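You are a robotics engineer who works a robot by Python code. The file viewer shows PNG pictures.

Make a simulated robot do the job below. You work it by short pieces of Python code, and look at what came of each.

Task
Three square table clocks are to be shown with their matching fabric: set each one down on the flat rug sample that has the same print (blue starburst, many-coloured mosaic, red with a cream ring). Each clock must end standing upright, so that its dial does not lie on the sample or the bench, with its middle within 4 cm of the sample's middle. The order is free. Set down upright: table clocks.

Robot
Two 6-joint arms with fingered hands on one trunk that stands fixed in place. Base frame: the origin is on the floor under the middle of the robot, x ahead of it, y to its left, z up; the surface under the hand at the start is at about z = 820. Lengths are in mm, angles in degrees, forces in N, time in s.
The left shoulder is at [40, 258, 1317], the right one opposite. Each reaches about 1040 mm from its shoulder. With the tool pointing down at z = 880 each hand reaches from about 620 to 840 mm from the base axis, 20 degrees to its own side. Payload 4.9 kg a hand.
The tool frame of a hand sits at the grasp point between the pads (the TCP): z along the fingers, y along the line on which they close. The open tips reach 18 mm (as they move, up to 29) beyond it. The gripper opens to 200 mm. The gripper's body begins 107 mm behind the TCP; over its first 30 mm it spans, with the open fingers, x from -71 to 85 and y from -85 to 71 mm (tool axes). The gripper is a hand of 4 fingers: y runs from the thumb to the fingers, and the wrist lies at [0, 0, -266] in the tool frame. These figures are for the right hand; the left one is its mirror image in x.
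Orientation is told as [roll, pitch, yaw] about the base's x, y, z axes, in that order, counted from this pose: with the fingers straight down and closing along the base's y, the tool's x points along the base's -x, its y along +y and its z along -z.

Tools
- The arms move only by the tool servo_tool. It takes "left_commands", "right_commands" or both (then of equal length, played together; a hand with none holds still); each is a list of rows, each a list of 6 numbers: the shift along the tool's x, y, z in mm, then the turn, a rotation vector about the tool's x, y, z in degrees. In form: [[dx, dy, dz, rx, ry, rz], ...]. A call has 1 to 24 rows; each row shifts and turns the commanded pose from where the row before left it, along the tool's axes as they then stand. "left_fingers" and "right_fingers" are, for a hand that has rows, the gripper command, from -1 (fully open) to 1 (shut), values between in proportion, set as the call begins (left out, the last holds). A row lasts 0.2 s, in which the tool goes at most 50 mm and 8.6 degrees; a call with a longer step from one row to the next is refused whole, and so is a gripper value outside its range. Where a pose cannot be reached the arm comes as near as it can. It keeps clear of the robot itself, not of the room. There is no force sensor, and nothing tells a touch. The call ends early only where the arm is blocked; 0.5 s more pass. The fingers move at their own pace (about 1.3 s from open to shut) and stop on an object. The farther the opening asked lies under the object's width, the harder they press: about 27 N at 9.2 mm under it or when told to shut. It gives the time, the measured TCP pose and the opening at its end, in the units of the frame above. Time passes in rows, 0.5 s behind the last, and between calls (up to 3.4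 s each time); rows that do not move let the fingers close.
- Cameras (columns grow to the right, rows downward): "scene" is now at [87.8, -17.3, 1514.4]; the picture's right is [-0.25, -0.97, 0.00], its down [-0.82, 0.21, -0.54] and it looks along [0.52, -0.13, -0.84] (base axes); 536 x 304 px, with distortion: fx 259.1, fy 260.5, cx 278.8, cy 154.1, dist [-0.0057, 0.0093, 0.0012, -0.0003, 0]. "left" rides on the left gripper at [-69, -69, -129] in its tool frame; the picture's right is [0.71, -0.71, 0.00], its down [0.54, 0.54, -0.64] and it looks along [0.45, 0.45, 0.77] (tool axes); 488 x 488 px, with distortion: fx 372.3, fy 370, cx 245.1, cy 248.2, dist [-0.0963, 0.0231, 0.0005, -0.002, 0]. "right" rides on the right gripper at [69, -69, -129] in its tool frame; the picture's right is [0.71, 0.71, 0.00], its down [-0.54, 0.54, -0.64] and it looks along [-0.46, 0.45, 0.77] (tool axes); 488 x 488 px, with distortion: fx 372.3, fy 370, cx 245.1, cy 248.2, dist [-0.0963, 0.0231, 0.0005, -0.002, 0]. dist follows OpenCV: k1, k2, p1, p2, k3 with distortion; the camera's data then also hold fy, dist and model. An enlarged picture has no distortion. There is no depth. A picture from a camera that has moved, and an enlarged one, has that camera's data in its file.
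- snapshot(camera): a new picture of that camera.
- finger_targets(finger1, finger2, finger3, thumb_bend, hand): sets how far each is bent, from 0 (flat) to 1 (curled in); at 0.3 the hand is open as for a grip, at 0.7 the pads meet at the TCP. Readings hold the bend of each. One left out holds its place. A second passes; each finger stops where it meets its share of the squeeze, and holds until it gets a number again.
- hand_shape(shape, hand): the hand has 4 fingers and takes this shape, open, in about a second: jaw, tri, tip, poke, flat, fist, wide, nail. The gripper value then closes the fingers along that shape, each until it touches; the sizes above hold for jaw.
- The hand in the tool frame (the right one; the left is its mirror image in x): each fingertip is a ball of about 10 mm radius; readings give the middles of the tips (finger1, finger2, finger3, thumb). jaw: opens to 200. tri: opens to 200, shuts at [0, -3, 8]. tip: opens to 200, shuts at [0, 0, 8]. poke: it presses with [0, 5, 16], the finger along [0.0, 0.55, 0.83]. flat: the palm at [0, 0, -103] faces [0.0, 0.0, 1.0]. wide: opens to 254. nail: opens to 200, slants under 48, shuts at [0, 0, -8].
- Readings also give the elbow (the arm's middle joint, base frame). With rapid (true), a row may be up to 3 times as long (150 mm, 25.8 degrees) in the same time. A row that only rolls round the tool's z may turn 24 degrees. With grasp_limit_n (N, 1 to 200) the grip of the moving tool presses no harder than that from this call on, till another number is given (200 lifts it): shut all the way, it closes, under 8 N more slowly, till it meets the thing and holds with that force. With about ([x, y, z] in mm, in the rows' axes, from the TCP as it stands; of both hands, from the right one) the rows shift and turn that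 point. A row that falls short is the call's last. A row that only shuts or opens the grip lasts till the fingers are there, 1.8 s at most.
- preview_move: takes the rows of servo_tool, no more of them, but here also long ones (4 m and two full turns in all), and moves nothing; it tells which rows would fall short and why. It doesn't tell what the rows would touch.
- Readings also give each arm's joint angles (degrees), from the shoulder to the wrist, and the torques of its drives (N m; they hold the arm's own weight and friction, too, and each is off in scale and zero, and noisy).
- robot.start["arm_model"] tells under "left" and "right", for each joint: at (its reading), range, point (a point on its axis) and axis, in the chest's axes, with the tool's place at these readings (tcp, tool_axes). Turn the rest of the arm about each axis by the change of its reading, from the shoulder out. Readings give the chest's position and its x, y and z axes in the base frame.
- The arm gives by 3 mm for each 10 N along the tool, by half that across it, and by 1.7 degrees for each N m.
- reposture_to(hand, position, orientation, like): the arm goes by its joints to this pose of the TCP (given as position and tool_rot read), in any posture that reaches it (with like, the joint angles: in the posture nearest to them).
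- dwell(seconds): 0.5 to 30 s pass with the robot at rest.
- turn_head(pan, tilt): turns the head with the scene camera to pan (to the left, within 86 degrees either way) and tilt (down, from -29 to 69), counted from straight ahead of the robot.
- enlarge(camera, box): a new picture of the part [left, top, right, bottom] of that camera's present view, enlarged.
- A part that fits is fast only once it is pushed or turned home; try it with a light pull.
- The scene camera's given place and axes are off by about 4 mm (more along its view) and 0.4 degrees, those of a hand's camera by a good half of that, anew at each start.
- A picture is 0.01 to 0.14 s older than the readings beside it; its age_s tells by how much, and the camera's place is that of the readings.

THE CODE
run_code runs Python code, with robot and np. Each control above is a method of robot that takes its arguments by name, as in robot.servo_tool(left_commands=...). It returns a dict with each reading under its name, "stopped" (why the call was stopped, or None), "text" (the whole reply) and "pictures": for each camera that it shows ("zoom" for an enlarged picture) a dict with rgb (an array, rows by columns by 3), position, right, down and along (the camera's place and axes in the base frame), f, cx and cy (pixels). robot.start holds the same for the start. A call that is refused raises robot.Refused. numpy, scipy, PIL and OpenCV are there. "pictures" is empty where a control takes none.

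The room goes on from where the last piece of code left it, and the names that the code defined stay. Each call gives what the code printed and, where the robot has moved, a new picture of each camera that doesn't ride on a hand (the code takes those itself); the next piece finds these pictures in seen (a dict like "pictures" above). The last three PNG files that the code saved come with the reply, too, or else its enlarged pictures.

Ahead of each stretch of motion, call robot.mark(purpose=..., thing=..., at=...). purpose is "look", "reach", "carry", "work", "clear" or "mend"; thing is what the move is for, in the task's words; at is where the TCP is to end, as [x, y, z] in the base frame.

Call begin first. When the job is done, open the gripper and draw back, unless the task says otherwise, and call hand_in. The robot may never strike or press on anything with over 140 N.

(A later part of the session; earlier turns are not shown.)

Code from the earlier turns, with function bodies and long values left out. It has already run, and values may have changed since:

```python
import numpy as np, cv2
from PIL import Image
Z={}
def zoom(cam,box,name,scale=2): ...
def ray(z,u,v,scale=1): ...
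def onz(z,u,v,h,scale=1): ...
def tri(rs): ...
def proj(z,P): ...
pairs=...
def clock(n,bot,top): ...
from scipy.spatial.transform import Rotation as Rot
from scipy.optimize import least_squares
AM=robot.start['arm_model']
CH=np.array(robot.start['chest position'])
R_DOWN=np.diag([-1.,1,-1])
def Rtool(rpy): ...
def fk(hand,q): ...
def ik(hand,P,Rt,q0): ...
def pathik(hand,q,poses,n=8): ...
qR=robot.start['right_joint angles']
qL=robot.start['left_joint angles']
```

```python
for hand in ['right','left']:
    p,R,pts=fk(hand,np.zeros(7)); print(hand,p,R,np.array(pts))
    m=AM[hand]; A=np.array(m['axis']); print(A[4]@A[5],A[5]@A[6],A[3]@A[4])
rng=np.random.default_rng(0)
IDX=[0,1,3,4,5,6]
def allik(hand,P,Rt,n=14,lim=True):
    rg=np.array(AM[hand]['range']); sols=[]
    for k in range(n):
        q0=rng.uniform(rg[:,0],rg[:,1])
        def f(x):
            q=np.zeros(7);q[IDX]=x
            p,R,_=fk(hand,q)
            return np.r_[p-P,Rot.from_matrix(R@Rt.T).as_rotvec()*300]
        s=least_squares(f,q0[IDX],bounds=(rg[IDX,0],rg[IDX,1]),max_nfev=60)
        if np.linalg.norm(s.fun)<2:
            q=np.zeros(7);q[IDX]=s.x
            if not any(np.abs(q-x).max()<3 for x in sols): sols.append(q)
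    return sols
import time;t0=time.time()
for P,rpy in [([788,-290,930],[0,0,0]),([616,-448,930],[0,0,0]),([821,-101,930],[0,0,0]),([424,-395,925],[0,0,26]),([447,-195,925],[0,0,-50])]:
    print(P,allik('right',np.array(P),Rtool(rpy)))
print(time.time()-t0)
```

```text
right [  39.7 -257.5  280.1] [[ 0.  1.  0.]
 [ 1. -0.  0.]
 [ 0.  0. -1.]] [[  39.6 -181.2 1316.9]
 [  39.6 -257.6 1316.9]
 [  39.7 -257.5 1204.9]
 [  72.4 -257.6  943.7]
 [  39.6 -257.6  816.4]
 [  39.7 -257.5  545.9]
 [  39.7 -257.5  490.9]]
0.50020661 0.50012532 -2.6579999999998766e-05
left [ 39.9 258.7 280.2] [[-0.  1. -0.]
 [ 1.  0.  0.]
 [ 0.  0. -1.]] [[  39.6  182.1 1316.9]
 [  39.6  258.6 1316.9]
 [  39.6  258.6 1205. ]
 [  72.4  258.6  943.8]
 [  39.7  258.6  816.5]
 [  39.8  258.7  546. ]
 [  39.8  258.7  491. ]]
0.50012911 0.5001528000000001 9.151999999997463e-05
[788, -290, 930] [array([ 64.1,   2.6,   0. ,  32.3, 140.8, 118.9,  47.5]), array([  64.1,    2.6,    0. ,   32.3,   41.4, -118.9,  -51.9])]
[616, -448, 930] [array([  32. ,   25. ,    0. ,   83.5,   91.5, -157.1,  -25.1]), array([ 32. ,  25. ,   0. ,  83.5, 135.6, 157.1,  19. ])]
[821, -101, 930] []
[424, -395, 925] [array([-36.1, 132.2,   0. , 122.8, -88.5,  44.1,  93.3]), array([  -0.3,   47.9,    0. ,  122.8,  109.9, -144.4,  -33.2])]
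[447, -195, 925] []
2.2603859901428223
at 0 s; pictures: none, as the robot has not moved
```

```python
def axes0(hand):
    m=AM[hand]; R=np.eye(3); out=[]
    for i in range(7):
        a=np.array(m['axis'][i]); out.append(R@a)
        if np.linalg.norm(a)<.5: continue
        R=R@Rot.from_rotvec(a/np.linalg.norm(a)*np.radians(-m['at'][i])).as_matrix()
    return np.array(out)
np.set_printoptions(precision=2,suppress=True)
AX={h:axes0(h) for h in ['right','left']}
print(AX)
def rv(a,deg): return Rot.from_rotvec(np.array(a)/np.linalg.norm(a)*np.radians(deg)).as_matrix()
def wrap(a): return (a+180)%360-180
R00={h:fk(h,np.zeros(7))[1] for h in AX}
def aik(hand,P,Rt):
    A=AX[hand]; S=np.array([39.6,-257.6 if hand=='right' else 258.6,1316.9])
    W=np.array(P,float)-266*Rt[:,2]; d=W-S; D=np.linalg.norm(d)
    u=np.array([32.8,0,-373.2]); f=np.array([-32.8,0,-397.8])
    lu,lf=np.linalg.norm(u),np.linalg.norm(f)
    c=(D*D-lu*lu-lf*lf)/(2*lu*lf)
    if abs(c)>1: return []
    q3=np.degrees(np.arccos(c)+np.arctan2(32.8,373.2)+np.arctan2(32.8,397.8))
    w=u+rv(A[3],q3)@f
    sg=-1 if hand=='right' else 1
    s=sg*d[1]/(-w[2])
    if abs(s)>1: return []
    out=[]
    for q1 in (np.degrees(np.arcsin(s)),180-np.degrees(np.arcsin(s))):
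        w1=rv(A[1],q1)@w
        q0=wrap(np.degrees(np.arctan2(d[0],-d[2])-np.arctan2(w1[0],-w1[2])))
        R3=rv(A[0],q0)@rv(A[1],q1)@rv(A[3],q3)
        M=R3.T@Rt@R00[hand].T
        t=M@A[6]; sgn=np.sign(A[4]@A[6])
        cg=t@A[4]*sgn; c5=(cg-.25)/.75
        if abs(c5)>1: continue
        for q5 in (np.degrees(np.arccos(c5)),-np.degrees(np.arccos(c5))):
            b=rv(A[5],q5)@A[6]; a=A[4]/np.linalg.norm(A[4])
            q4=np.degrees(np.arctan2(a@np.cross(b,t),b@t-(a@b)*(a@t)))
            N=(rv(A[4],q4)@rv(A[5],q5)).T@M
            q6=np.degrees(Rot.from_matrix(N).as_rotvec()@A[6])
            out.append(np.array([q0,q1,0,q3,q4,q5,q6]))
    return out
def margin(hand,q):
    rg=np.array(AM[hand]['range']); return np.minimum(q-rg[:,0],rg[:,1]-q)[IDX]
print(aik('right',[616,-448,930],Rtool([0,0,0])), aik('left',robot.start['left_position'],Rtool([0,0,0])))
def tilt(az,th):  # fingers lean by th toward azimuth az
    return rv([np.sin(np.radians(az)),-np.cos(np.radians(az)),0],th)
for nm,hand,P in [('C','right',[424,-395,925]),('B','right',[447,-195,925]),('A','right',[479,0,925]),('A','left',[479,0,925]),('red','right',[790,-290,930]),('blue','right',[618,-450,930]),('mos','right',[823,-101,930]),('mos','left',[823,-101,930])]:
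    print(nm,hand,'margin of q0,q1,q3,q5 (elbow down); rows tilt, cols azimuth'); azs=list(range(-100,141,20)); print('   ',*['%4d'%a for a in azs])
    for th in (0,10,20,30,40,50,60):
        row=[]
        for az in azs:
            s=[margin(hand,q)[[0,1,2,4]].min() for q in aik(hand,P,tilt(az,th)@R_DOWN) if q[1]<90]
            row.append('%4d'%max(s) if s and max(s)>0 else '   .')
        print('%3d'%th,*row)
```

```text
{'right': array([[ 0.  , -1.  ,  0.  ],
       [-1.  ,  0.  , -0.  ],
       [ 0.  ,  0.  ,  0.  ],
       [-0.  , -1.  , -0.  ],
       [ 0.  ,  0.  , -1.  ],
       [ 0.  , -0.87, -0.5 ],
       [ 0.  ,  0.  , -1.  ]]), 'left': array([[ 0.  , -1.  ,  0.  ],
       [ 1.  ,  0.  ,  0.  ],
       [ 0.  ,  0.  ,  0.  ],
       [-0.  , -1.  , -0.  ],
       [-0.  , -0.  ,  1.  ],
       [-0.  , -0.87,  0.5 ],
       [ 0.  , -0.  ,  1.  ]])}
[array([ 32.05,  25.  ,   0.  ,  83.54, 135.53, 157.12,  18.98]), array([  32.05,   25.  ,    0.  ,   83.54,   91.48, -157.12,  -25.07]), array([-55.75, 155.  ,   0.  ,  83.54, -33.83,  46.74,  73.57]), array([-55.75, 155.  ,   0.  ,  83.54, 170.55, -46.74, -82.02])] [array([ -7.59, 131.68,   0.  , 120.81, -76.85,  74.46, -85.44]), array([ -7.59, 131.68,   0.  , 120.81, 144.77, -74.46, 136.18])]
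C right margin of q0,q1,q3,q5 (elbow down); rows tilt, cols azimuth
    -100  -80  -60  -40  -20    0   20   40   60   80  100  120  140
  0   19   19   19   19   19   19   19   19   19   19   19   19   19
 10    .    .    8   14   13   14    .    .   20   23   25   24    4
 20    .    .    1    8    7    .    .    .    .    .   31   23    .
 30    .    2    9    4    .    .    .    .    .    .   37   16    .
 40    5   11    8    2    .    .    .    .    .    .   44    5    .
 50    8    1    3    2    .    .    .    .    .    .   47    .    .
 60    4    .    .    4    2    .    .    .    .    .   38    .    .
B right margin of q0,q1,q3,q5 (elbow down); rows tilt, cols azimuth
    -100  -80  -60  -40  -20    0   20   40   60   80  100  120  140
  0    .    .    .    .    .    .    .    .    .    .    .    .    .
 10    .    .    .    .    .    .    .    .    .    .    .    .    .
 20    .    .    .    .    .    .    6   10    5    .    .    .    .
 30    .    .    .    .    .    .    3    7   13   20    .    .    .
 40    .    .    .    .    .    .    1    5   13   22   22    .    .
 50    .    .    .    .    .    .    1    6   15   26   33    .    .
 60    .    .    .    .    .    .    3    9   18   30   39    .    .
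A right margin of q0,q1,q3,q5 (elbow down); rows tilt, cols azimuth
    -100  -80  -60  -40  -20    0   20   40   60   80  100  120  140
  0    .    .    .    .    .    .    .    .    .    .    .    .    .
 10    .    .    .    .    .    .    .    .    .    .    .    .    .
 20    .    .    .    .    .    .    .    .    .    .    .    .    .
 30    .    .    .    .    .    .    .    .    .    .    .    .    .
 40    .    .    .    .    .    .    .    .    .    .    .    .    .
 50    .    .    .    .    .    .    .    .    .    8   10    .    .
 60    .    .    .    .    .    .    .    .    3   15   17    .    .
A left margin of q0,q1,q3,q5 (elbow down); rows tilt, cols azimuth
    -100  -80  -60  -40  -20    0   20   40   60   80  100  120  140
  0    .    .    .    .    .    .    .    .    .    .    .    .    .
 10    .    .    .    .    .    .    .    .    .    .    .    .    .
 20    .    .    .    .    .    .    .    .    .    .    .    .    .
 30    .    .    .    .    .    .    .    .    .    .    .    .    .
 40    .    .    .    .    .    .    .    .    .    .    .    .    .
 50   10    8    .    .    .    .    .    .    .    .    .    .    .
 60   17   15    3    .    .    .    .    .    .    .    .    .    .
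red right margin of q0,q1,q3,q5 (elbow down); rows tilt, cols azimuth
    -100  -80  -60  -40  -20    0   20   40   60   80  100  120  140
  0   25   25   25   25   25   25   25   25   25   25   25   25   25
 10   20   21   22   23   24   25   27   28   29   29   14    .    .
 20    .   18   18   20   23   26   29   31   32   31    .    .    .
 30    .   14   15   17   21   26   31   35   36   28    .    .    .
 40    .   12   11   14   19   27   34   38   39   18    .    .    .
 50    .    9    9   11   17   27   36   41   42    .    .    .    .
 60    .    .    7    9   16   27   38   43   44    .    .    .    .
blue right margin of q0,q1,q3,q5 (elbow down); rows tilt, cols azimuth
    -100  -80  -60  -40  -20    0   20   40   60   80  100  120  140
  0    7    7    7    7    7    7    7    7    7    7    7    7    7
 10    0    7   14   19   24   27   28   26   22   17    9    0    .
 20    0   13   22   31   40   43   46   46   38   25   11    .    .
 30    8   22   32   37   35   36   41   49   52   32   11    .    .
 40   17   26   31   32   29   32   38   49   62   36    9    .    .
 50   22   21   26   30   27   29   37   49   65   37    7    .    .
 60   19   18   21   30   26   29   38   52   70   35    .    .    .
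mos right margin of q0,q1,q3,q5 (elbow down); rows tilt, cols azimuth
    -100  -80  -60  -40  -20    0   20   40   60   80  100  120  140
  0    .    .    .    .    .    .    .    .    .    .    .    .    .
 10    .    .    .    .    9   10   12   13    .    .    .    .    .
 20    .    .    .    5    6    8   11   14   16    .    .    .    .
 30    .    .    .    2    3    7   11   16   19    .    .    .    .
 40    .    .    .    .    0    5   12   18   22    .    .    .    .
 50    .    .    .    .    .    4   12   20   24    .    .    .    .
 60    .    .    .    .    .    3   13   22   26    .    .    .    .
mos left margin of q0,q1,q3,q5 (elbow down); rows tilt, cols azimuth
    -100  -80  -60  -40  -20    0   20   40   60   80  100  120  140
  0    .    .    .    .    .    .    .    .    .    .    .    .    .
 10    .    .    .    .    .    .    .    .    .    .    .    .    .
 20    .    .    .    .    .    .    .    .    .    .    .    .    .
 30    .    .    4    0    .    .    .    .    .    .    .    .    .
 40    .    .    5    0    .    .    .    .    .    .    .    .    .
 50    .    .    7    0    .    .    .    .    .    .    .    .    .
 60    .    .    9    1    .    .    .    .    .    .    .    .    .
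at 0 s; pictures: none, as the robot has not moved
```

```python
np.set_printoptions(precision=1,suppress=True)
def okq(hand,q): return margin(hand,q).min()>0
def row_to(P0,Ra,P1,Rb):
    return list(Ra.T@(np.array(P1,float)-P0))+list(np.degrees(Rot.from_matrix(Ra.T@Rb).as_rotvec()))
P0=np.array(robot.start['right_position']);Ra=Rtool(robot.start['right_tool_rot'])
for P,Rb in [([790,-290,1000],Rtool([0,0,0])),([447,-195,935],tilt(41,22)@Rtool([0,0,41])),([479,-5,935],tilt(96,45)@Rtool([0,0,96]))]:
    r=robot.preview_move(right_commands=[row_to(P0,Ra,P,Rb)]); print(r['text']);print({k:v for k,v in r.items() if k not in('text',)})
def show(nm,P,Rt):
    print(nm,*[str(q)+('ok' if okq('right',q) else 'x') for q in aik('right',P,Rt) if q[1]<90])
for y in (116,-64): show('C yaw%d'%y,[424,-395,935],Rtool([0,0,26+(y-116)])) 
show('C high',[424,-395,1030],Rtool([0,0,26]))
for a in (0,20,40): show('red',[790,-290,940],Rtool([0,0,a]))
for t in (15,20,25): show('B',[447,-195,945],tilt(41,t)@Rtool([0,0,41])); show('B hi',[447,-195,1010],tilt(41,t)@Rtool([0,0,41]))
show('blue',[618,-450,950],tilt(20,22)@Rtool([0,0,20])); show('mos',[823,-101,950],tilt(30,22)@Rtool([0,0,30]))
for t in (35,40,45,50): show('A %d'%t,[479,-10,935],tilt(96,t)@Rtool([0,0,96]))
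show('blue',[618,-450,940],tilt(40,45)@Rtool([0,0,40])); show('mos',[823,-101,940],tilt(55,45)@Rtool([0,0,55]))
```

```text
right hand would fall short: row 1 (row 1: joint 2 at its end (1 is at the shoulder); short by 292.0 mm and 14.0 degrees; another posture of the arm reaches the last pose)
right fingertips at the last pose, as now bent (base frame): [[681.0, -290.0, 991.0], [790.0, -181.0, 991.0], [899.0, -290.0, 991.0], [790.0, -400.0, 992.0]]
{'stopped': None, 'right hand would fall short': 'row 1 (row 1: joint 2 at its end (1 is at the shoulder); short by 292.0 mm and 14.0 degrees; another posture of the arm reaches the last pose)', 'right fingertips at the last pose, as now bent (base frame)': [[681.0, -290.0, 991.0], [790.0, -181.0, 991.0], [899.0, -290.0, 991.0], [790.0, -400.0, 992.0]], 'pictures': {}}
right hand would fall short: row 1 (row 1: joint 2 at its end (1 is at the shoulder); short by 103.0 mm and 17.0 degrees; another posture of the arm reaches the last pose)
right fingertips at the last pose, as now bent (base frame): [[373.0, -259.0, 886.0], [378.0, -110.0, 927.0], [526.0, -126.0, 968.0], [522.0, -276.0, 927.0]]
{'stopped': None, 'right hand would fall short': 'row 1 (row 1: joint 2 at its end (1 is at the shoulder); short by 103.0 mm and 17.0 degrees; another posture of the arm reaches the last pose)', 'right fingertips at the last pose, as now bent (base frame)': [[373.0, -259.0, 886.0], [378.0, -110.0, 927.0], [526.0, -126.0, 968.0], [522.0, -276.0, 927.0]], 'pictures': {}}
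right hand would fall short: row 1 (row 1: joint 2 at its end (1 is at the shoulder); short by 235.0 mm and 49.0 degrees; no clear posture reaches the last pose from here; it does with the tool turned by [10.0, 9.0, 7.0] degrees about the base axes)
right fingertips at the last pose, as now bent (base frame): [[487.0, -76.0, 851.0], [370.0, -10.0, 928.0], [471.0, 78.0, 1005.0], [588.0, 12.0, 928.0]]
{'stopped': None, 'right hand would fall short': 'row 1 (row 1: joint 2 at its end (1 is at the shoulder); short by 235.0 mm and 49.0 degrees; no clear posture reaches the last pose from here; it does with the tool turned by [10.0, 9.0, 7.0] degrees about the base axes)', 'right fingertips at the last pose, as now bent (base frame)': [[487.0, -76.0, 851.0], [370.0, -10.0, 928.0], [471.0, 78.0, 1005.0], [588.0, 12.0, 928.0]], 'pictures': {}}
C yaw116 [  0.5  49.    0.  123.3 176.  145.6  32.2]x [   0.5   49.     0.   123.3  112.4 -145.6  -31.3]ok
C yaw-64 [   0.5   49.     0.   123.3  176.   145.6 -147.8]x [   0.5   49.     0.   123.3  112.5 -145.6  148.7]ok
C high [ 10.8  56.1   0.  126.1 172.6 164.8  22.6]x [  10.8   56.1    0.   126.1  142.9 -164.8   -7.2]x
red [ 65.1   2.6   0.   32.  140.2 119.9  47. ]ok [  65.1    2.6    0.    32.    41.9 -119.9  -51.4]ok
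red [ 65.1   2.6   0.   32.  140.2 119.9  27. ]ok [  65.1    2.6    0.    32.    41.9 -119.9  -71.4]ok
red [ 65.1   2.6   0.   32.  140.2 119.9   7. ]ok [  65.1    2.6    0.    32.    41.9 -119.9  -91.4]ok
B
B hi
B [ -0.6  -1.4   0.  134.4 119.7 163.1 -16.9]ok [  -0.6   -1.4    0.   134.4   86.6 -163.1  -50. ]ok
B hi
B [ -4.1   5.9   0.  136.4 146.8 143.    6.5]ok [  -4.1    5.9    0.   136.4   79.3 -143.   -61. ]ok
B hi
blue [  16.5   41.8    0.    99.5 -167.7  112.4   41.3]x [  16.5   41.8    0.    99.5   85.8 -112.4  -65.3]ok
mos [ 51.7  -9.7   0.   54.6 149.7 104.4  34.1]ok [  51.7   -9.7    0.    54.6   35.3 -104.4  -80.3]ok
A 35
A 40 [ 10.3 -16.8   0.  109.9 123.3 174.  -72.7]x [  10.3  -16.8    0.   109.9  111.3 -174.   -84.7]x
A 45 [  9.7 -12.7   0.  108.9 147.4 158.6 -55.2]ok [   9.7  -12.7    0.   108.9  106.1 -158.6  -96.5]ok
A 50 [  9.   -9.1   0.  107.6 164.2 149.1 -45.3]x [   9.    -9.1    0.   107.6  106.4 -149.1 -103.1]ok
blue [   0.7   58.2    0.    95.4 -111.3   68.    28.3]ok [   0.7   58.2    0.    95.4  105.9  -68.  -114.4]ok
mos [  43.5   -0.2    0.    59.7 -170.8   91.2    8. ]x [  43.5   -0.2    0.    59.7   63.4  -91.2 -117.9]ok
at 0 s; pictures: scene
```

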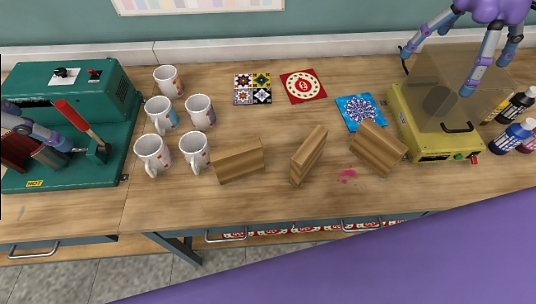

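```python
def qsel(P,Rt):
    s=[q for q in aik('right',P,Rt) if q[1]<90 and q[5]<0]
    return s[0] if s else None
def cell(P,Rt):
    q=qsel(P,Rt)
    return '        .       ' if q is None else '%4d%4d%4d%4d'%(q[1],q[3],q[4],-q[5])
print('B (q1,q3,q4,q5)')
for t in (20,25,30,35,40,45): print(t,'|'.join(cell([447,-195,z],tilt(41,t)@Rtool([0,0,41])) for z in (920,940,960,980,1000,1030)))
print('A')
for y in (0,-15):
  for t in (40,45,50,55,60): print(y,t,'|'.join(cell([479,y,z],tilt(96,t)@Rtool([0,0,96])) for z in (900,920,940,960,980,1000)))
print('C')
for az,t in ((0,0),(26,10),(26,20),(-64,10),(116,10),(116,20)): print(az,t,'|'.join(cell([424,-395,z],tilt(az,t)@Rtool([0,0,116])) for z in (920,940,960,980,1000,1030,1100)))
print('line C->red')
for s in np.linspace(0,1,8):
    P=np.array([424,-395])*(1-s)+s*np.array([790,-290]); print(P,'|'.join(cell([*P,z],Rtool([0,0,100])) for z in (920,940,960,980,1000,1030)))
for t,z,y in [(45,920,0),(50,920,0),(50,940,0),(55,920,0),(55,940,0),(60,920,0),(50,920,-20)]:
    r=robot.preview_move(right_commands=[row_to(P0,Ra,[479,y,z],tilt(96,t)@Rtool([0,0,96]))]); print(t,z,y,r['right hand would fall short'][60:])
```

```text
B (q1,q3,q4,q5)
20   -1 132  74 150|  -1 134  83 159|        .       |        .       |        .       |        .       
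25    5 134  72 135|   5 136  77 141|   6 137  84 148|   6 138  92 157|   6 139 107 171|        .       
30   12 136  70 120|  14 137  74 124|  15 138  79 129|  16 140  84 133|  16 141  89 139|  18 142  99 148
35   20 136  69 104|  22 138  72 107|  24 140  75 110|  26 141  79 112|  28 142  83 115|  31 143  89 120
40   28 137  67  88|  31 139  69  89|  35 140  72  91|  38 142  74  91|  42 143  77  91|  48 145  82  91
45   35 137  65  73|  40 139  66  72|  45 140  68  71|  51 142  69  69|  59 144  70  66|  78 145  69  53
A
0 40  -17 106  91 155| -18 108  98 163|        .       |        .       |        .       |        .       
0 45  -13 105  94 148| -14 107  99 154| -14 109 105 160| -15 110 116 171|        .       |        .       
0 50  -10 104  98 142| -10 106 101 146| -11 107 105 150| -11 109 110 156| -12 110 117 162| -12 111 127 172
0 55   -7 102 101 136|  -7 104 104 139|  -8 106 107 142|  -8 107 110 146|  -8 109 114 150|  -8 110 118 154
0 60   -4 100 105 131|  -5 102 107 133|  -5 104 109 136|  -5 106 111 139|  -5 107 114 141|  -6 109 117 144
-15 40  -14 107  94 155| -15 108 102 163|        .       |        .       |        .       |        .       
-15 45  -10 106  97 148| -11 107 102 153| -11 109 108 160| -12 110 118 169|        .       |        .       
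-15 50   -7 104 100 141|  -7 106 104 145|  -8 108 108 149|  -8 109 113 154|  -8 110 118 160|  -9 112 126 167
-15 55   -4 102 103 135|  -4 104 106 138|  -5 106 109 141|  -5 108 112 145|  -5 109 116 148|  -5 110 120 152
-15 60   -2 100 107 130|  -2 102 109 132|  -2 104 111 135|  -2 106 114 137|  -2 108 116 140|  -2 109 119 142
C
0 0   47 122 108 143|  49 123 113 146|  51 124 118 148|  53 125 124 151|  54 125 130 155|  56 126 142 164|        .       
26 10         .       |        .       |        .       |        .       |        .       |        .       |        .       
26 20         .       |        .       |        .       |        .       |        .       |        .       |        .       
-64 10   37 127 101 158|  39 128 111 166|        .       |        .       |        .       |        .       |        .       
116 10   52 116 116 135|  54 117 120 136|  56 118 124 137|  58 118 128 139|  60 119 132 141|  61 119 139 146|        .       
116 20   53 109 126 134|  55 110 129 135|  57 111 132 135|  59 112 136 137|  61 112 139 138|  63 113 145 141|  63 113 166 160
line C->red
[ 424. -395.]   47 122 108 143|  49 123 113 146|  51 124 118 148|  53 125 124 151|  54 125 130 155|  56 126 142 164
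[ 476.3 -380. ]         .       |        .       |        .       |        .       |        .       |        .       
[ 528.6 -365. ]         .       |        .       |        .       |        .       |        .       |        .       
[ 580.9 -350. ]         .       |        .       |        .       |        .       |        .       |        .       
[ 633.1 -335. ]   10  85  84 164|        .       |        .       |        .       |        .       |        .       
[ 685.4 -320. ]    6  72  66 149|   6  73  71 155|   6  74  78 162|   7  74  89 173|        .       |        .       
[ 737.7 -305. ]    4  55  53 135|   4  57  56 139|   4  58  59 143|   4  59  63 148|   4  59  67 152|   4  60  74 161
[ 790. -290.]    2  29  39 115|   2  32  41 119|   2  33  44 123|   2  35  46 127|   2  36  48 130|   2  37  51 135
45 920 0 rt by 244.0 mm and 50.0 degrees; no clear posture reaches the last pose from here; it does with the tool turned by [10.0, 9.0, 7.0] degrees about the base axes)
50 920 0 rt by 225.0 mm and 46.0 degrees; no clear posture reaches the last pose from here; it does with the tool turned by [10.0, 8.0, 8.0] degrees about the base axes)
50 940 0 rt by 220.0 mm and 46.0 degrees; no clear posture reaches the last pose from here; it does with the tool turned by [10.0, 8.0, 8.0] degrees about the base axes)
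55 920 0 rt by 120.0 mm and 25.0 degrees; another posture of the arm reaches the last pose)
55 940 0 rt by 119.0 mm and 25.0 degrees; another posture of the arm reaches the last pose)
60 920 0 ; short by 490.0 mm and 105.0 degrees; another posture of the arm reaches the last pose)
50 920 -20 rt by 202.0 mm and 43.0 degrees; another posture of the arm reaches the last pose)
at 0 s; pictures: scene
```

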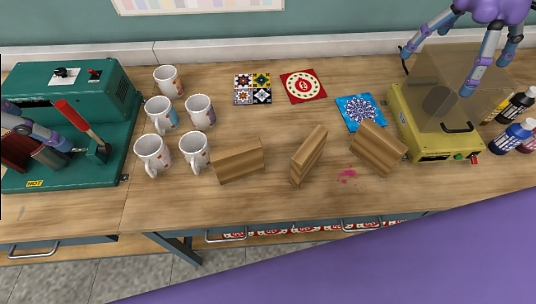

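```python
def hand_spheres(r=(110,110,110,110)):
    S=[]
    for d,rr in zip([(1,0),(0,1),(-1,0),(0,-1)],r):
        z=-107+np.sqrt(125.4**2-(rr-60)**2)
        for s in np.linspace(0,1,8):
            S.append([d[0]*(rr+(60-rr)*s),d[1]*(rr+(60-rr)*s),z+(-107-z)*s,10+5*s])
    for a in np.arange(0,360,30):
        S.append([55*np.cos(np.radians(a)),55*np.sin(np.radians(a)),-132,28])
    S+=[[0,0,-132,29],[72,-72,-135,28],[0,0,-190,55],[0,0,-230,55],[0,0,-266,60]]
    return np.array(S)
def box(c,half,yaw): return ('b',np.array(c,float),np.array(half,float),rv([0,0,1],yaw))
OBS={'hood':box([517,-648,975],[96,85,86],-10),'mach':box([497,-645,855],[142,108,37],-10),'table':box([650,0,770],[380,1500,50],-10),
 'wall':box([1057,-290,1300],[100,1500,600],-10.3),
 'A':box([479,0,886],[68.5,16.5,68],96.3),'B':box([447,-195,886],[68.5,16.5,68],-49.6),'C':box([423,-394,886],[68.5,16.5,68],25.7),
 'm1':box([550,113,868],[58,41,48],0),'m2':box([703,88,868],[41,41,48],0),'bottles':box([430,-900,900],[120,110,90],-10)}
def sd(ob,X):
    _,c,h,R=ob; q=np.abs((X-c)@R)-h
    return np.linalg.norm(np.maximum(q,0),axis=1)+np.minimum(q.max(1),0)
def clear(P,Rt,S,skip=(),q=None):
    X=S[:,:3]@Rt.T+P; r=S[:,3]
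    if q is not None:
        pts=fk('right',q)[2]; e,w=pts[3],pts[5]
        X=np.vstack([X,[e+(w-e)*s for s in np.linspace(0,1,7)]]); r=np.r_[r,[65]*7]
    return {k:float((sd(o,X)-r).min()) for k,o in OBS.items() if k not in skip}
def jpath(qa,qb,S=hand_spheres(),n=25,verbose=False):
    pa,pb=fk('right',qa)[0],fk('right',qb)[0]; dev=0;zmin=1e9;cl={};L=0;pp=pa
    for s in np.linspace(0,1,n):
        q=qa+(qb-qa)*s; p,R,_=fk('right',q); L+=np.linalg.norm(p-pp);pp=p
        u=np.clip((p-pa)@(pb-pa)/((pb-pa)@(pb-pa)),0,1); dev=max(dev,np.linalg.norm(p-pa-u*(pb-pa))); zmin=min(zmin,p[2])
        c=clear(p,R,S,q=q)
        for k in c: cl[k]=min(cl.get(k,1e9),c[k])
        if verbose: print(round(s,2),p,R[:,2].round(2),min(c,key=c.get),round(min(c.values())))
    k=min(cl,key=cl.get)
    return round(dev),round(zmin),round(L),k,round(cl[k])
qS=np.array(qR)
print(clear(P0,Ra,hand_spheres()))
qg=qsel([424,-395,1020],Rtool([0,0,71]));print(qg,jpath(qS,qg,verbose=True,n=13))
```

```text
{'hood': 50.207330415434626, 'mach': 219.20733041543463, 'table': 291.2073304154346, 'wall': 296.01369341557114, 'A': 410.8847131982968, 'B': 250.93197464936145, 'C': 174.52643412764525, 'm1': 552.9829112461367, 'm2': 546.542969494304, 'bottles': 176.1945390925131}
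0.0 [ 486.2 -553.5 1129.4] [ 0. -0. -1.] hood 50
0.08 [ 547.9 -468.7 1133.1] [ 0.3  0.3 -0.9] hood 18
0.17 [ 608.5 -405.8 1178.9] [ 0.5  0.5 -0.7] hood 96
0.25 [ 660.7 -387.4 1244.1] [ 0.7  0.6 -0.4] hood 125
0.33 [ 698.3 -415.9 1295.7] [ 0.9  0.4 -0.1] hood 139
0.42 [ 716.8 -472.2 1307.1] [ 1.   0.2 -0. ] hood 131
0.5 [ 713.2 -526.1 1270.7] [ 1.  -0.1 -0.1] hood 104
0.58 [ 686.4 -552.  1200.5] [ 0.9 -0.2 -0.3] hood 73
0.67 [ 638.2 -541.  1122.8] [ 0.7 -0.3 -0.6] hood 33
0.75 [ 575.1 -503.2 1061.9] [ 0.5 -0.2 -0.8] hood -8
0.83 [ 508.8 -458.2 1028.6] [ 0.3 -0.1 -0.9] hood -13
0.92 [ 454.2 -421.5 1018.6] [ 0.1 -0.  -1. ] hood 43
1.0 [ 424.1 -394.9 1020.2] [ 0.  0. -1.] hood 59
[   9.4   55.7    0.   125.9  138.  -160.9  -56.5] (303, 1019, 945, 'hood', -13)
at 0 s; pictures: none, as the robot has not moved
```

```python
# faster fk
def _R(a,deg):
    t=np.radians(deg);K=np.array([[0,-a[2],a[1]],[a[2],0,-a[0]],[-a[1],a[0],0]]);return np.eye(3)+np.sin(t)*K+(1-np.cos(t))*K@K
_m=AM['right'];_A=[np.array(a)/max(np.linalg.norm(a),1e-9) for a in _m['axis']];_P=np.array(_m['point'])
fk_slow=fk
def fk(hand,q):
    if hand!='right': return fk_slow(hand,q)
    R=np.eye(3); t=np.zeros(3); pts=[]
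    for i in range(7):
        pts.append(R@_P[i]+t+CH)
        if i==2: continue
        Ri=_R(_A[i],q[i]-_m['at'][i]); t=R@(_P[i]-Ri@_P[i])+t; R=R@Ri
    return R@np.array(_m['tcp'])+t+CH, R@np.array(_m['tool_axes']).T, pts
qCpre=qsel([423,-394,990],Rtool([0,0,71]));print(qCpre)
S110=hand_spheres();S65=hand_spheres((65,)*4)
res=[];t0=time.time()
for it in range(2500):
    P=[rng.uniform(480,760),rng.uniform(-480,-220),rng.uniform(1100,1300)]
    az=rng.uniform(-20,110);th=rng.uniform(20,85)
    q=qsel(P,tilt(az,th)@Rtool([0,0,rng.uniform(20,100)]))
    if q is None or margin('right',q).min()<6: continue
    a=jpath(qS,q,S110,n=13)
    if a[0]>175 or a[4]<15: continue
    b=jpath(q,qCpre,S65,n=9)
    res.append((a[2]+b[2],np.round(P),round(az),round(th),q,a,b))
    if time.time()-t0>50: break
res.sort(key=lambda r:r[0])
print(it,len(res))
for r in res[:25]: print(*r)
```

```text
[   5.7   54.1    0.   125.6  127.4 -153.4  -65. ]
2499 28
875 [ 699. -465. 1206.] -2 83 [ -1.2  71.    0.  118.9  19.4 -38.5 -95. ] (118, 1118, 472, 'hood', 17) (77, 988, 403, 'C', -4)
911 [ 594. -242. 1216.] 27 69 [   6.7   64.5    0.   136.7   67.4  -55.5 -123.3] (133, 1121, 575, 'hood', 15) (40, 990, 336, 'C', 18)
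923 [ 685. -400. 1245.] 10 75 [   7.    75.3    0.   121.4   55.3  -41.4 -106.9] (94, 1127, 536, 'hood', 23) (54, 990, 387, 'C', 23)
947 [ 679. -433. 1231.] -3 72 [  10.1   66.5    0.   124.    48.2  -62.3 -117.5] (118, 1125, 576, 'hood', 23) (48, 990, 371, 'C', 16)
951 [ 648. -407. 1265.] -10 80 [ 10.4  56.7   0.  133.5  33.6 -75.8 -57.7] (100, 1120, 573, 'hood', 17) (56, 990, 378, 'C', 19)
962 [ 609. -277. 1269.] 22 69 [  14.3   70.7    0.   134.6   71.8  -58.9 -106. ] (125, 1129, 596, 'hood', 23) (38, 990, 366, 'C', 24)
967 [ 647. -376. 1218.] 20 59 [  10.8   79.3    0.   120.2   88.3  -54.2 -107.6] (156, 1129, 638, 'hood', 27) (31, 990, 329, 'C', 23)
977 [ 684. -407. 1298.] 9 76 [  11.6   79.2    0.   121.1   59.5  -42.4 -122.3] (94, 1129, 553, 'hood', 29) (56, 990, 424, 'C', 24)
998 [ 704. -334. 1218.] 20 79 [  12.4   50.6    0.   117.9   65.4  -46.1 -121.6] (132, 1124, 596, 'hood', 16) (67, 990, 402, 'C', 6)
999 [ 592. -241. 1261.] 37 68 [  13.4   73.     0.   130.7   92.7  -50.1 -110.3] (157, 1129, 632, 'hood', 23) (39, 990, 367, 'C', 18)
1001 [ 723. -357. 1214.] 18 83 [  11.9   49.1    0.   114.4   61.4  -39.9 -130.6] (125, 1123, 584, 'hood', 15) (75, 990, 417, 'C', 3)
1005 [ 620. -253. 1242.] 40 76 [  7.7  69.    0.  124.6  98.5 -38.  -91.3] (147, 1128, 622, 'hood', 17) (65, 990, 383, 'C', 8)
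1005 [ 638. -400. 1294.] -10 77 [ 17.2  55.6   0.  134.7  44.  -85.7 -79.7] (109, 1125, 615, 'hood', 21) (50, 990, 390, 'C', 23)
1030 [ 720. -440. 1215.] 9 70 [  15.2   60.6    0.   111.8   66.7  -53.2 -127.3] (145, 1129, 633, 'hood', 24) (55, 990, 397, 'C', 24)
1033 [ 728. -448. 1164.] -11 67 [  18.6   37.2    0.   114.5   38.6  -78.  -120.8] (175, 1123, 659, 'hood', 19) (50, 990, 374, 'C', 7)
1042 [ 701. -389. 1267.] -4 77 [ 21.2  40.5   0.  124.3  42.3 -77.5 -70.1] (122, 1124, 626, 'hood', 18) (59, 990, 416, 'C', 24)
1051 [ 715. -459. 1207.] 6 65 [  17.1   60.5    0.   111.2   68.2  -61.9 -145.9] (163, 1129, 665, 'hood', 27) (48, 990, 386, 'C', 20)
1053 [ 749. -403. 1221.] 8 78 [  18.9   44.3    0.   111.6   52.8  -54.4 -151.1] (144, 1127, 624, 'hood', 21) (65, 990, 429, 'C', 22)
1062 [ 678. -365. 1283.] 30 77 [  11.5   76.4    0.   113.6  102.9  -34.3 -133.1] (122, 1129, 636, 'hood', 26) (68, 990, 426, 'C', 11)
1065 [ 650. -366. 1290.] -3 71 [ 25.   44.3   0.  131.4  56.  -95.5 -56.6] (142, 1129, 672, 'hood', 21) (46, 990, 393, 'C', 24)
1068 [ 721. -377. 1247.] 18 76 [ 18.8  54.2   0.  113.   73.  -52.9 -98.2] (147, 1129, 647, 'hood', 23) (62, 990, 421, 'C', 16)
1082 [ 661. -452. 1258.] 3 57 [ 22.3  70.9   0.  117.3  82.  -78.1 -61.7] (170, 1129, 711, 'hood', 32) (32, 990, 371, 'C', 24)
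1088 [ 733. -343. 1178.] 26 81 [  13.6   45.     0.   107.2   82.4  -42.4 -161.3] (171, 1126, 670, 'hood', 16) (84, 990, 418, 'C', -5)
1092 [ 671. -409. 1287.] 7 64 [ 25.4  63.7   0.  119.9  77.3 -77.6 -88.4] (156, 1129, 695, 'hood', 32) (39, 990, 397, 'C', 24)
1099 [ 702. -391. 1293.] -17 80 [  27.    18.4    0.   124.6   21.   -90.  -108.5] (121, 1120, 651, 'hood', 16) (76, 990, 448, 'C', 19)
at 0 s; pictures: none, as the robot has not moved
```

```python
from scipy.interpolate import CubicSpline, PchipInterpolator
ST=dict(robot.start)
def cur(): return np.array(ST['right_position'],float),Rtool(ST['right_tool_rot']),np.array(ST['right_joint angles'],float)
def upd(r):
    for k,v in r.items():
        if k.startswith('right_'): ST[k]=v
    print('t',r.get('t'),'stopped',r['stopped'],'| pos',r.get('right_position'),'rot',r.get('right_tool_rot'),'gap',r.get('right_finger_gap'),'\n q',r.get('right_joint angles'),'bend',r.get('right_bend'),'\n tips',r.get('right_fingertips'),'\n tq',r.get('right_joint torques'))
    extra=[l for l in r['text'].splitlines() if not l.startswith(('left_','right_','t:','chest','head'))]
    if extra: print(extra)
    return r
def dense_joint(qs,Pa,Ra,Pb=None,Rb=None,n=200):
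    qs=np.array(qs); d=[0]
    for a,b in zip(qs[:-1],qs[1:]):
        pa,ra,_=fk('right',a);pb,rb,_=fk('right',b)
        d.append(d[-1]+max(np.linalg.norm(pa-pb),5*np.degrees(Rot.from_matrix(ra.T@rb).magnitude()),1))
    d=np.array(d)/d[-1]; sp=PchipInterpolator(d,qs) if len(qs)>2 else (lambda s: qs[0]+(qs[1]-qs[0])*s)
    p0,r0,_=fk('right',qs[0]);p1,r1,_=fk('right',qs[-1])
    e0=Pa-p0; w0=Rot.from_matrix(Ra@r0.T).as_rotvec()
    e1=e0 if Pb is None else np.array(Pb)-p1; w1=w0 if Rb is None else Rot.from_matrix(Rb@r1.T).as_rotvec()
    out=[]
    for s in np.linspace(0,1,n):
        q=sp(s);p,R,_=fk('right',q)
        out.append((p+e0+(e1-e0)*s,Rot.from_rotvec(w0+(w1-w0)*s).as_matrix()@R,q))
    return out
def dense_line(Pa,Ra,Pb,Rb,n=60):
    w=Rot.from_matrix(Rb@Ra.T).as_rotvec()
    return [(Pa+(np.array(Pb,float)-Pa)*s,Rot.from_rotvec(w*s).as_matrix()@Ra,None) for s in np.linspace(0,1,n)]
def timed(D,v=42,w=7.8,ramp=(2.5,3.5),n=None):
    c=[0]
    for a,b in zip(D[:-1],D[1:]):
        c.append(c[-1]+max(np.linalg.norm(a[0]-b[0])/v,np.degrees(Rot.from_matrix(a[1].T@b[1]).magnitude())/w,1e-9))
    c=np.array(c); L=c[-1]
    for N in range(2,80):
        k=np.arange(N)+.5; sp=np.minimum(1,np.minimum(k/ramp[0],(N-k)/ramp[1]))
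        if (n is None and sp.sum()>=L) or N==n: break
    u=np.r_[0,np.cumsum(sp)]/sp.sum()*L
    out=[]
    for x in u:
        i=min(np.searchsorted(c,x,side='right')-1,len(D)-2); f=(x-c[i])/(c[i+1]-c[i]); a,b=D[i],D[i+1]
        out.append((a[0]+(b[0]-a[0])*f,a[1]@Rot.from_rotvec(Rot.from_matrix(a[1].T@b[1]).as_rotvec()*f).as_matrix()))
    return out
def rows_of(T): return [[float(x) for x in row_to(a[0],a[1],b[0],b[1])] for a,b in zip(T[:-1],T[1:])]
def check(D,S,skip=()):
    cl={}
    for p,R,q in D[::3]+[D[-1]]:
        for k,v in clear(p,R,S,skip,q).items(): cl[k]=min(cl.get(k,1e9),v)
    print('clear',{k:round(v) for k,v in cl.items() if v<120})
def prev(rows):
    r=robot.preview_move(right_commands=rows); print(len(rows),'rows:',r['text'].splitlines()[0])
def rpy_of(R): return Rot.from_matrix(R@R_DOWN.T).as_euler('xyz',degrees=True)

qa=np.array([-9,110,0,107,-55,52,35.]); qb=np.array([13,60,0,124,62,-62,-65.])
qCpre=qsel([423,-394,1005],Rtool([0,0,70.7]))
for q in (qa,qb,qCpre):
    p,R,_=fk('right',q);print(q,p,R[:,2].round(2)*100,rpy_of(R))
P,R,q=cur()
D1=dense_joint([q,qa],P,R);check(D1,S110);check(D1,S65);T1=timed(D1);prev(rows_of(T1))
print(np.array([t[0] for t in T1]))
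print(jpath(qa,qb,S65,verbose=True,n=9))
print(jpath(qb,qCpre,S65,verbose=True,n=11))
```

```text
[ -9. 110.   0. 107. -55.  52.  35.] [ 582.5 -392.5 1147.9] [ 41.  51. -75.] [  8.8 -40.3  37.6]
[ 13.  60.   0. 124.  62. -62. -65.] [ 674.6 -365.9 1220.7] [ 92.  17. -36.] [-37.  -63.3  50.8]
[   7.5   55.1    0.   125.9  132.2 -156.6  -60.9] [ 423.1 -393.9 1005.2] [   0.    0. -100.] [-0.  -0.  70.7]
clear {'hood': 18}
clear {'hood': 20}
13 rows: every row is in reach
[[ 486.5 -554.6 1129.4]
 [ 488.2 -551.5 1128.5]
 [ 493.3 -542.1 1126.2]
 [ 502.  -526.  1123.1]
 [ 510.8 -509.5 1121.2]
 [ 519.9 -492.8 1120.5]
 [ 529.3 -476.  1121.1]
 [ 538.8 -459.3 1123.1]
 [ 548.7 -442.8 1126.5]
 [ 558.7 -426.9 1131.4]
 [ 569.1 -411.6 1137.7]
 [ 576.7 -401.4 1143.1]
 [ 581.3 -395.5 1146.6]
 [ 582.8 -393.7 1147.9]]
0.0 [ 582.5 -392.5 1147.9] [ 0.4  0.5 -0.8] hood 107
0.12 [ 621.3 -356.7 1202. ] [ 0.6  0.6 -0.5] hood 128
0.25 [ 653.5 -349.2 1259.8] [ 0.7  0.6 -0.2] hood 156
0.38 [ 677.5 -365.1 1305.2] [ 0.8  0.5 -0. ] hood 175
0.5 [ 693.4 -392.4 1327.1] [0.9 0.4 0.1] hood 180
0.62 [ 701.8 -416.3 1322.3] [1.  0.2 0.1] hood 173
0.75 [ 702.6 -423.4 1295.8] [ 1.   0.1 -0. ] hood 161
0.88 [ 694.3 -406.4 1257.9] [ 1.   0.1 -0.2] hood 153
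1.0 [ 674.6 -365.9 1220.7] [ 0.9  0.2 -0.4] hood 156
(117, 1148, 388, 'hood', 107)
0.0 [ 674.6 -365.9 1220.7] [ 0.9  0.2 -0.4] hood 156
0.1 [ 656.6 -365.7 1179.1] [ 0.8  0.2 -0.5] hood 138
0.2 [ 633.1 -364.4 1141.2] [ 0.8  0.2 -0.6] hood 122
0.3 [ 605.4 -363.  1108. ] [ 0.7  0.2 -0.7] hood 110
0.4 [ 575.  -362.3 1079.9] [ 0.6  0.2 -0.8] C 82
0.5 [ 543.5 -363.  1057.2] [ 0.4  0.1 -0.9] C 54
0.6 [ 512.7 -365.6 1039.5] [ 0.3  0.1 -0.9] C 41
0.7 [ 484.  -370.4 1026.3] [ 0.2  0.1 -1. ] C 33
0.8 [ 458.8 -377.  1016.9] [ 0.1  0.1 -1. ] C 30
0.9 [ 438.2 -385.1 1010.1] [ 0.1  0.  -1. ] C 30
1.0 [ 423.1 -393.9 1005.2] [ 0.  0. -1.] C 34
(46, 1005, 350, 'C', 30)
at 0 s; pictures: scene
```

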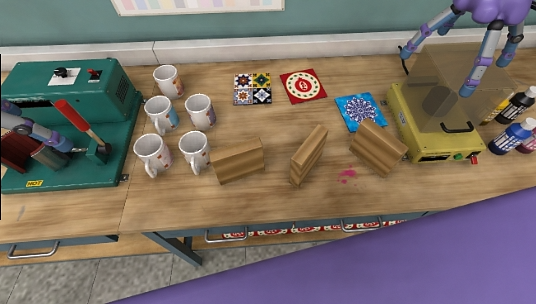

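```python
qa=np.array([-3,112,0,107,-55,46,30.])
pa,Ra_,_=fk('right',qa);print(pa,Ra_[:,2]*100)
P,R,q=cur()
D1=dense_line(P,R,pa,Ra_);check(D1,S110);check(D1,S65)
for p_,R_,_ in D1[::12]+[D1[-1]]: print([x for x in aik('right',p_,R_) if x[1]>90 and x[5]>0])
T1=timed(D1);prev(rows_of(T1))
print(jpath(qa,qb,S65))
```

```text
[ 617.9 -402.8 1220.6] [ 56.6  45.9 -68.5]
clear {'hood': 50}
clear {'hood': 40}
[array([ -8.7, 116. ,   0. , 100.8, -93. ,  91.5,  94.1])]
[array([ -2. , 111.3,   0. , 106. , -95.6,  85.8,  87.9])]
[array([  3.8, 105.2,   0. , 109.4, -98. ,  81.1,  79.5])]
[array([  7.4, 100. ,   0. , 110.7, -96.9,  75.2,  68.6])]
[array([  4.5, 103.1,   0. , 109.9, -82.6,  60.9,  54.3])]
[array([ -2.9, 111.9,   0. , 107. , -55.1,  46.1,  30.1])]
14 rows: every row is in reach
(150, 1221, 376, 'hood', 156)
at 0 s; pictures: scene
```

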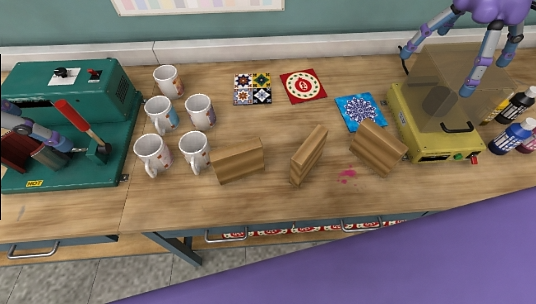

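```python
P,R,q=cur()
qm=(q+qa)/2+np.array([3,0,0,1,-6,0,0])
D1=dense_joint([q,qm,qa],P,R);check(D1,S110);check(D1,S65)
T1=timed(D1,ramp=(2,2.5));rows=rows_of(T1);prev(rows)
robot.mark(purpose='reach',thing='red table clock with the cream ring',at=[423,-394,925])
r=upd(robot.servo_tool(right_commands=rows,right_fingers=-0.1))
H1=robot.snapshot(camera='right')['pictures']['right'];Image.fromarray(H1['rgb']).resize((976,976),Image.LANCZOS).save('h1.png')
```

```text
clear {'hood': 50}
clear {'hood': 40}
14 rows: every row is in reach
t 3.2 stopped None | pos [618.5, -403.0, 1220.7] rot [-10.8, -45.7, 54.1] gap 110.3 
 q [-3.4, 112.6, 0.0, 106.9, -54.2, 45.6, 29.8] bend [0.48, 0.48, 0.48, 0.48] 
 tips [[65.7, 0.2, 8.3], [-0.4, 64.9, 8.1], [-64.1, 0.2, 8.3], [-0.1, -65.4, 7.7]] 
 tq [12.84, 29.77, -0.18, -6.94, 0.2, -1.27, 0.06]
["right joints allow a turn about the tool's z of: [140.0, -200.0]"]
at 3 s; pictures: scene, h1.png
```

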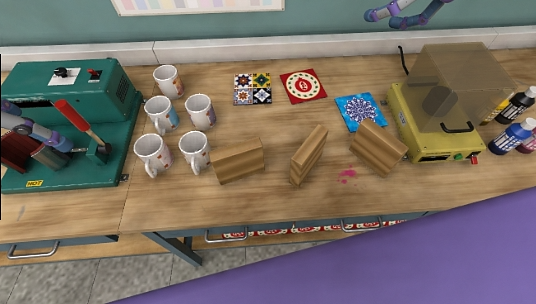

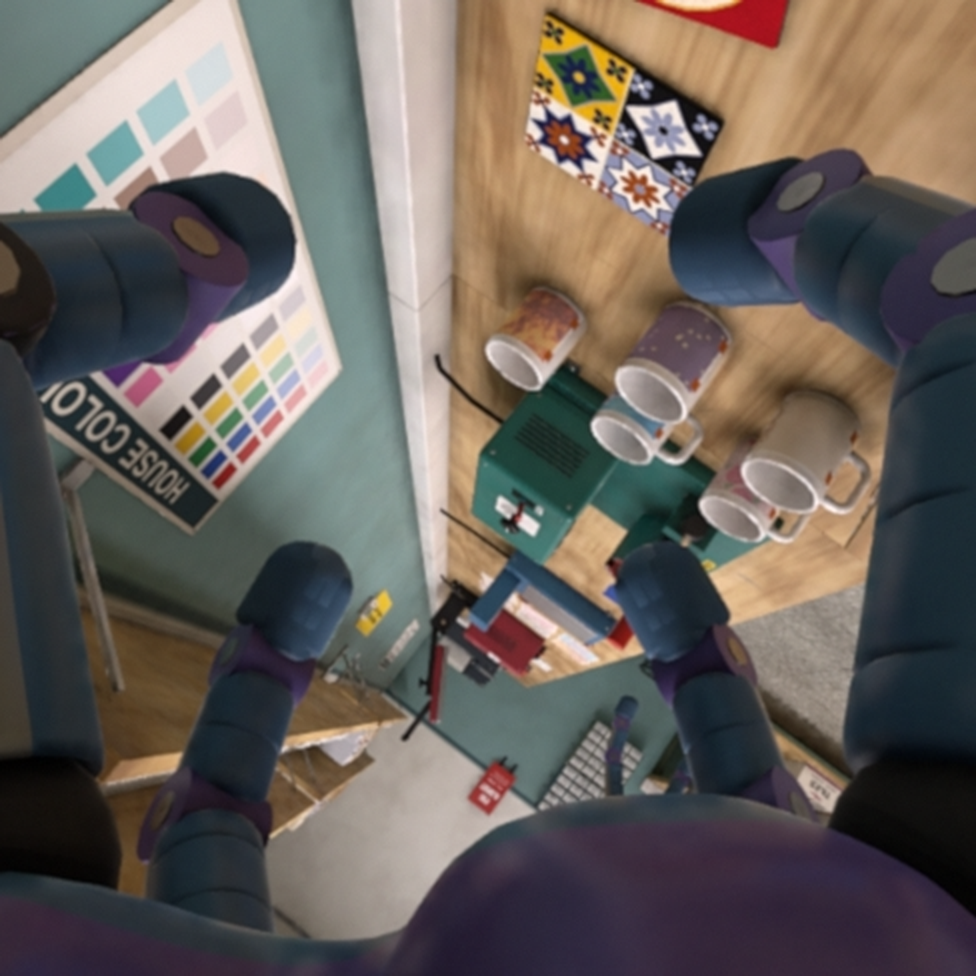

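```python
for P_ in [(487,71,953),(503,-67,953),(487,71,820),(503,-67,820),(415,-132,953),(504,-238,953),(504,-238,820)]: print(P_,proj(H1,P_)*2)
zoom('right',[380,60,488,240],'r4')
zoom('right',[240,0,410,130],'r5')
zoom('scene',[340,0,470,60],'fing')
```

```text
(487, 71, 953) [840.7 543.4]
(503, -67, 953) [887.6 467.4]
(487, 71, 820) [905.5 432. ]
(503, -67, 820) [960.7 338.3]
(415, -132, 953) [1061.9  498.3]
(504, -238, 953) [1019.8  323.3]
(504, -238, 820) [1100.8  164.8]
r4 (488, 488, 3) 935.7 -197.3 509.1
r5 (488, 488, 3) 1002.3 13.6 734.0
fing (306, 536, 3) 1067.2 -252.7 650.8
at 3 s; pictures: r4.png, r5.png, fing.png
```

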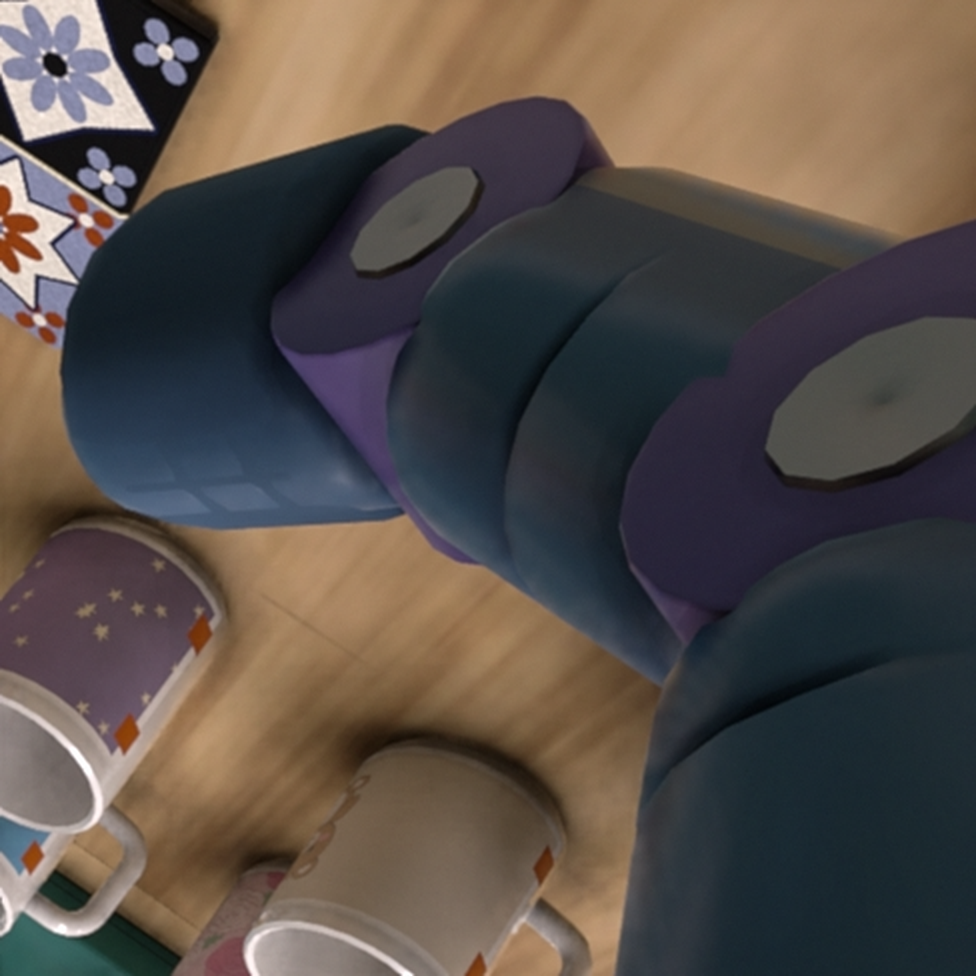

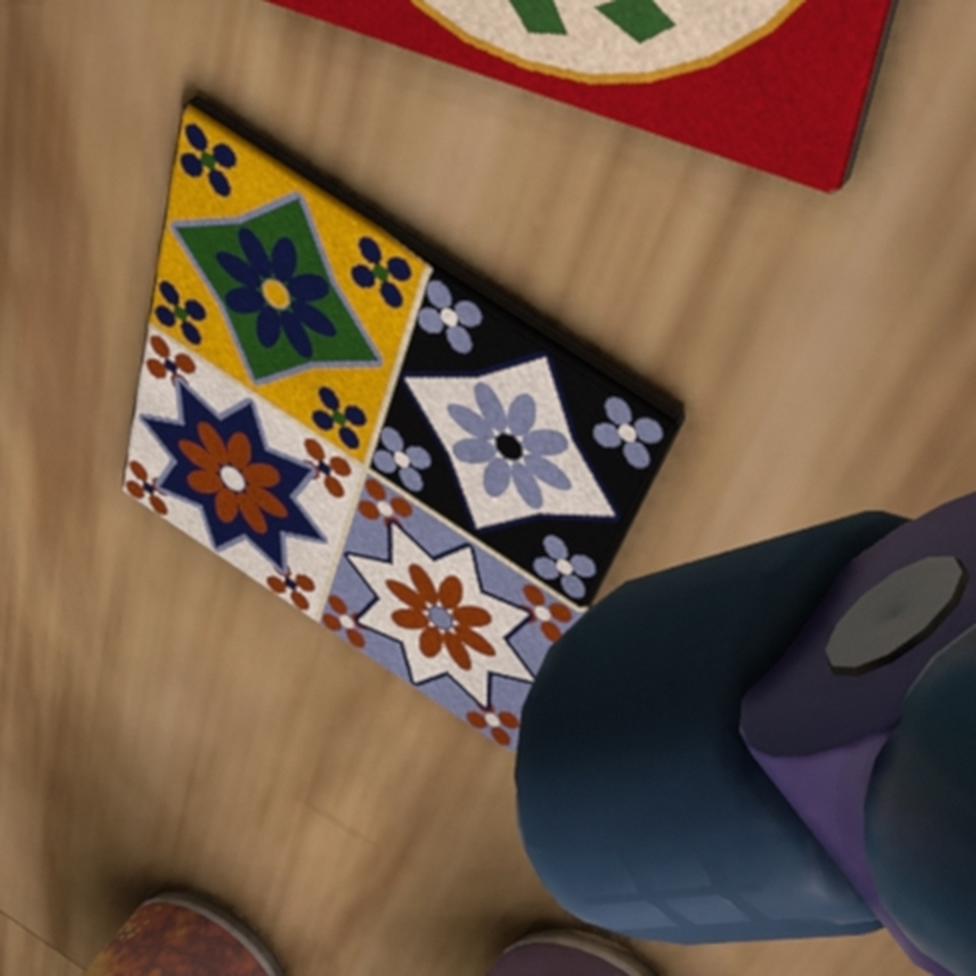

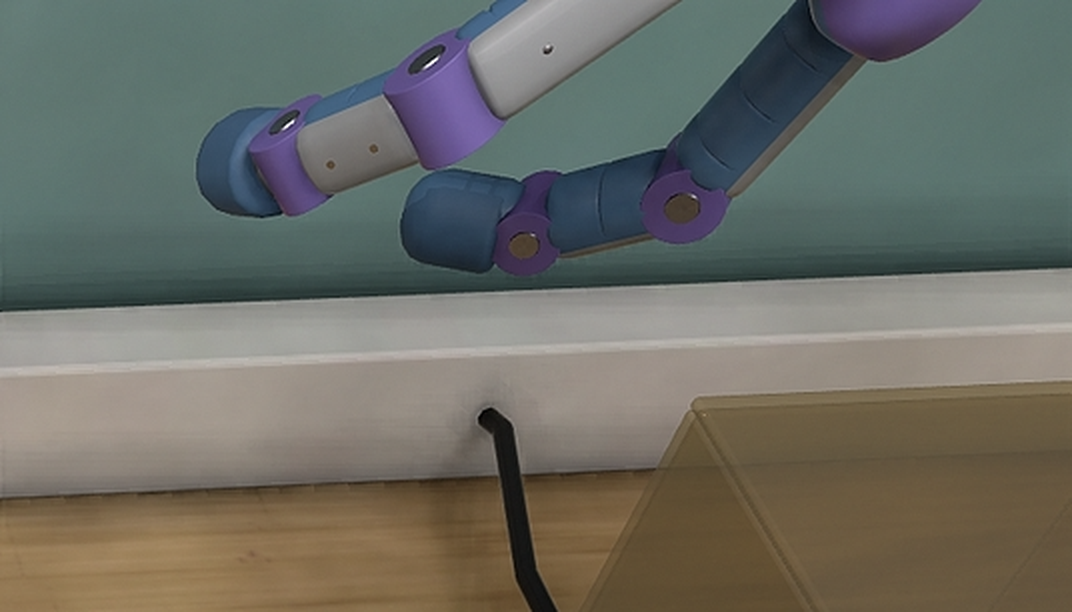

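```python
def hand_spheres(r=(110,110,110,110)):
    S=[]
    for d,rr in zip([(1,0),(0,1),(-1,0),(0,-1)],r):
        tipz=8 if rr<=112 else -107+np.sqrt(125.4**2-(rr-60)**2)
        k=np.interp(rr,[10,65,110,146],[62,88,97,108]); kz=-45 if rr<=112 else -55
        ch=np.array([[rr,tipz,10],[(rr+k)/2+5,(tipz+kz)/2+5,11],[k,kz,13],[(k+60)/2,(kz-107)/2,13],[60,-107,15]])
        for s in np.linspace(0,4,13):
            a=[np.interp(s,range(5),ch[:,i]) for i in range(3)]
            S.append([d[0]*a[0],d[1]*a[0],a[1],a[2]])
    for a in np.arange(0,360,30):
        S.append([55*np.cos(np.radians(a)),55*np.sin(np.radians(a)),-132,28])
    S+=[[0,0,-132,29],[72,-72,-135,28],[0,0,-190,55],[0,0,-230,55],[0,0,-266,60]]
    return np.array(S)
S110=hand_spheres();S65=hand_spheres((65,)*4)
P,R,q=cur()
print(jpath(q,qb,S65))
pb,Rb,_=fk('right',qb)
try:
    r=upd(robot.reposture_to(hand='right',position=[float(x) for x in pb],orientation=[float(x) for x in rpy_of(Rb)],like=[float(x) for x in qb]))
    H2=robot.snapshot(camera='right')['pictures']['right'];Image.fromarray(H2['rgb']).resize((976,976),Image.LANCZOS).save('h2.png')
except robot.Refused as e: print('refused',e)
```

```text
(148, 1220, 373, 'hood', 145)
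t 6.1 stopped None | pos [674.1, -366.1, 1220.7] rot [-37.5, -63.3, 51.5] gap 110.2 
 q [-13.3, 119.9, 0.0, 124.1, 10.8, -24.9, 12.0] bend [0.48, 0.48, 0.48, 0.48] 
 tips [[65.7, 0.2, 8.3], [-0.4, 64.9, 8.1], [-64.1, 0.2, 8.3], [-0.1, -65.4, 7.7]] 
 tq [12.87, 25.44, -0.3, -7.28, -0.44, -1.05, 0.01]
at 6 s; pictures: scene, h2.png
```

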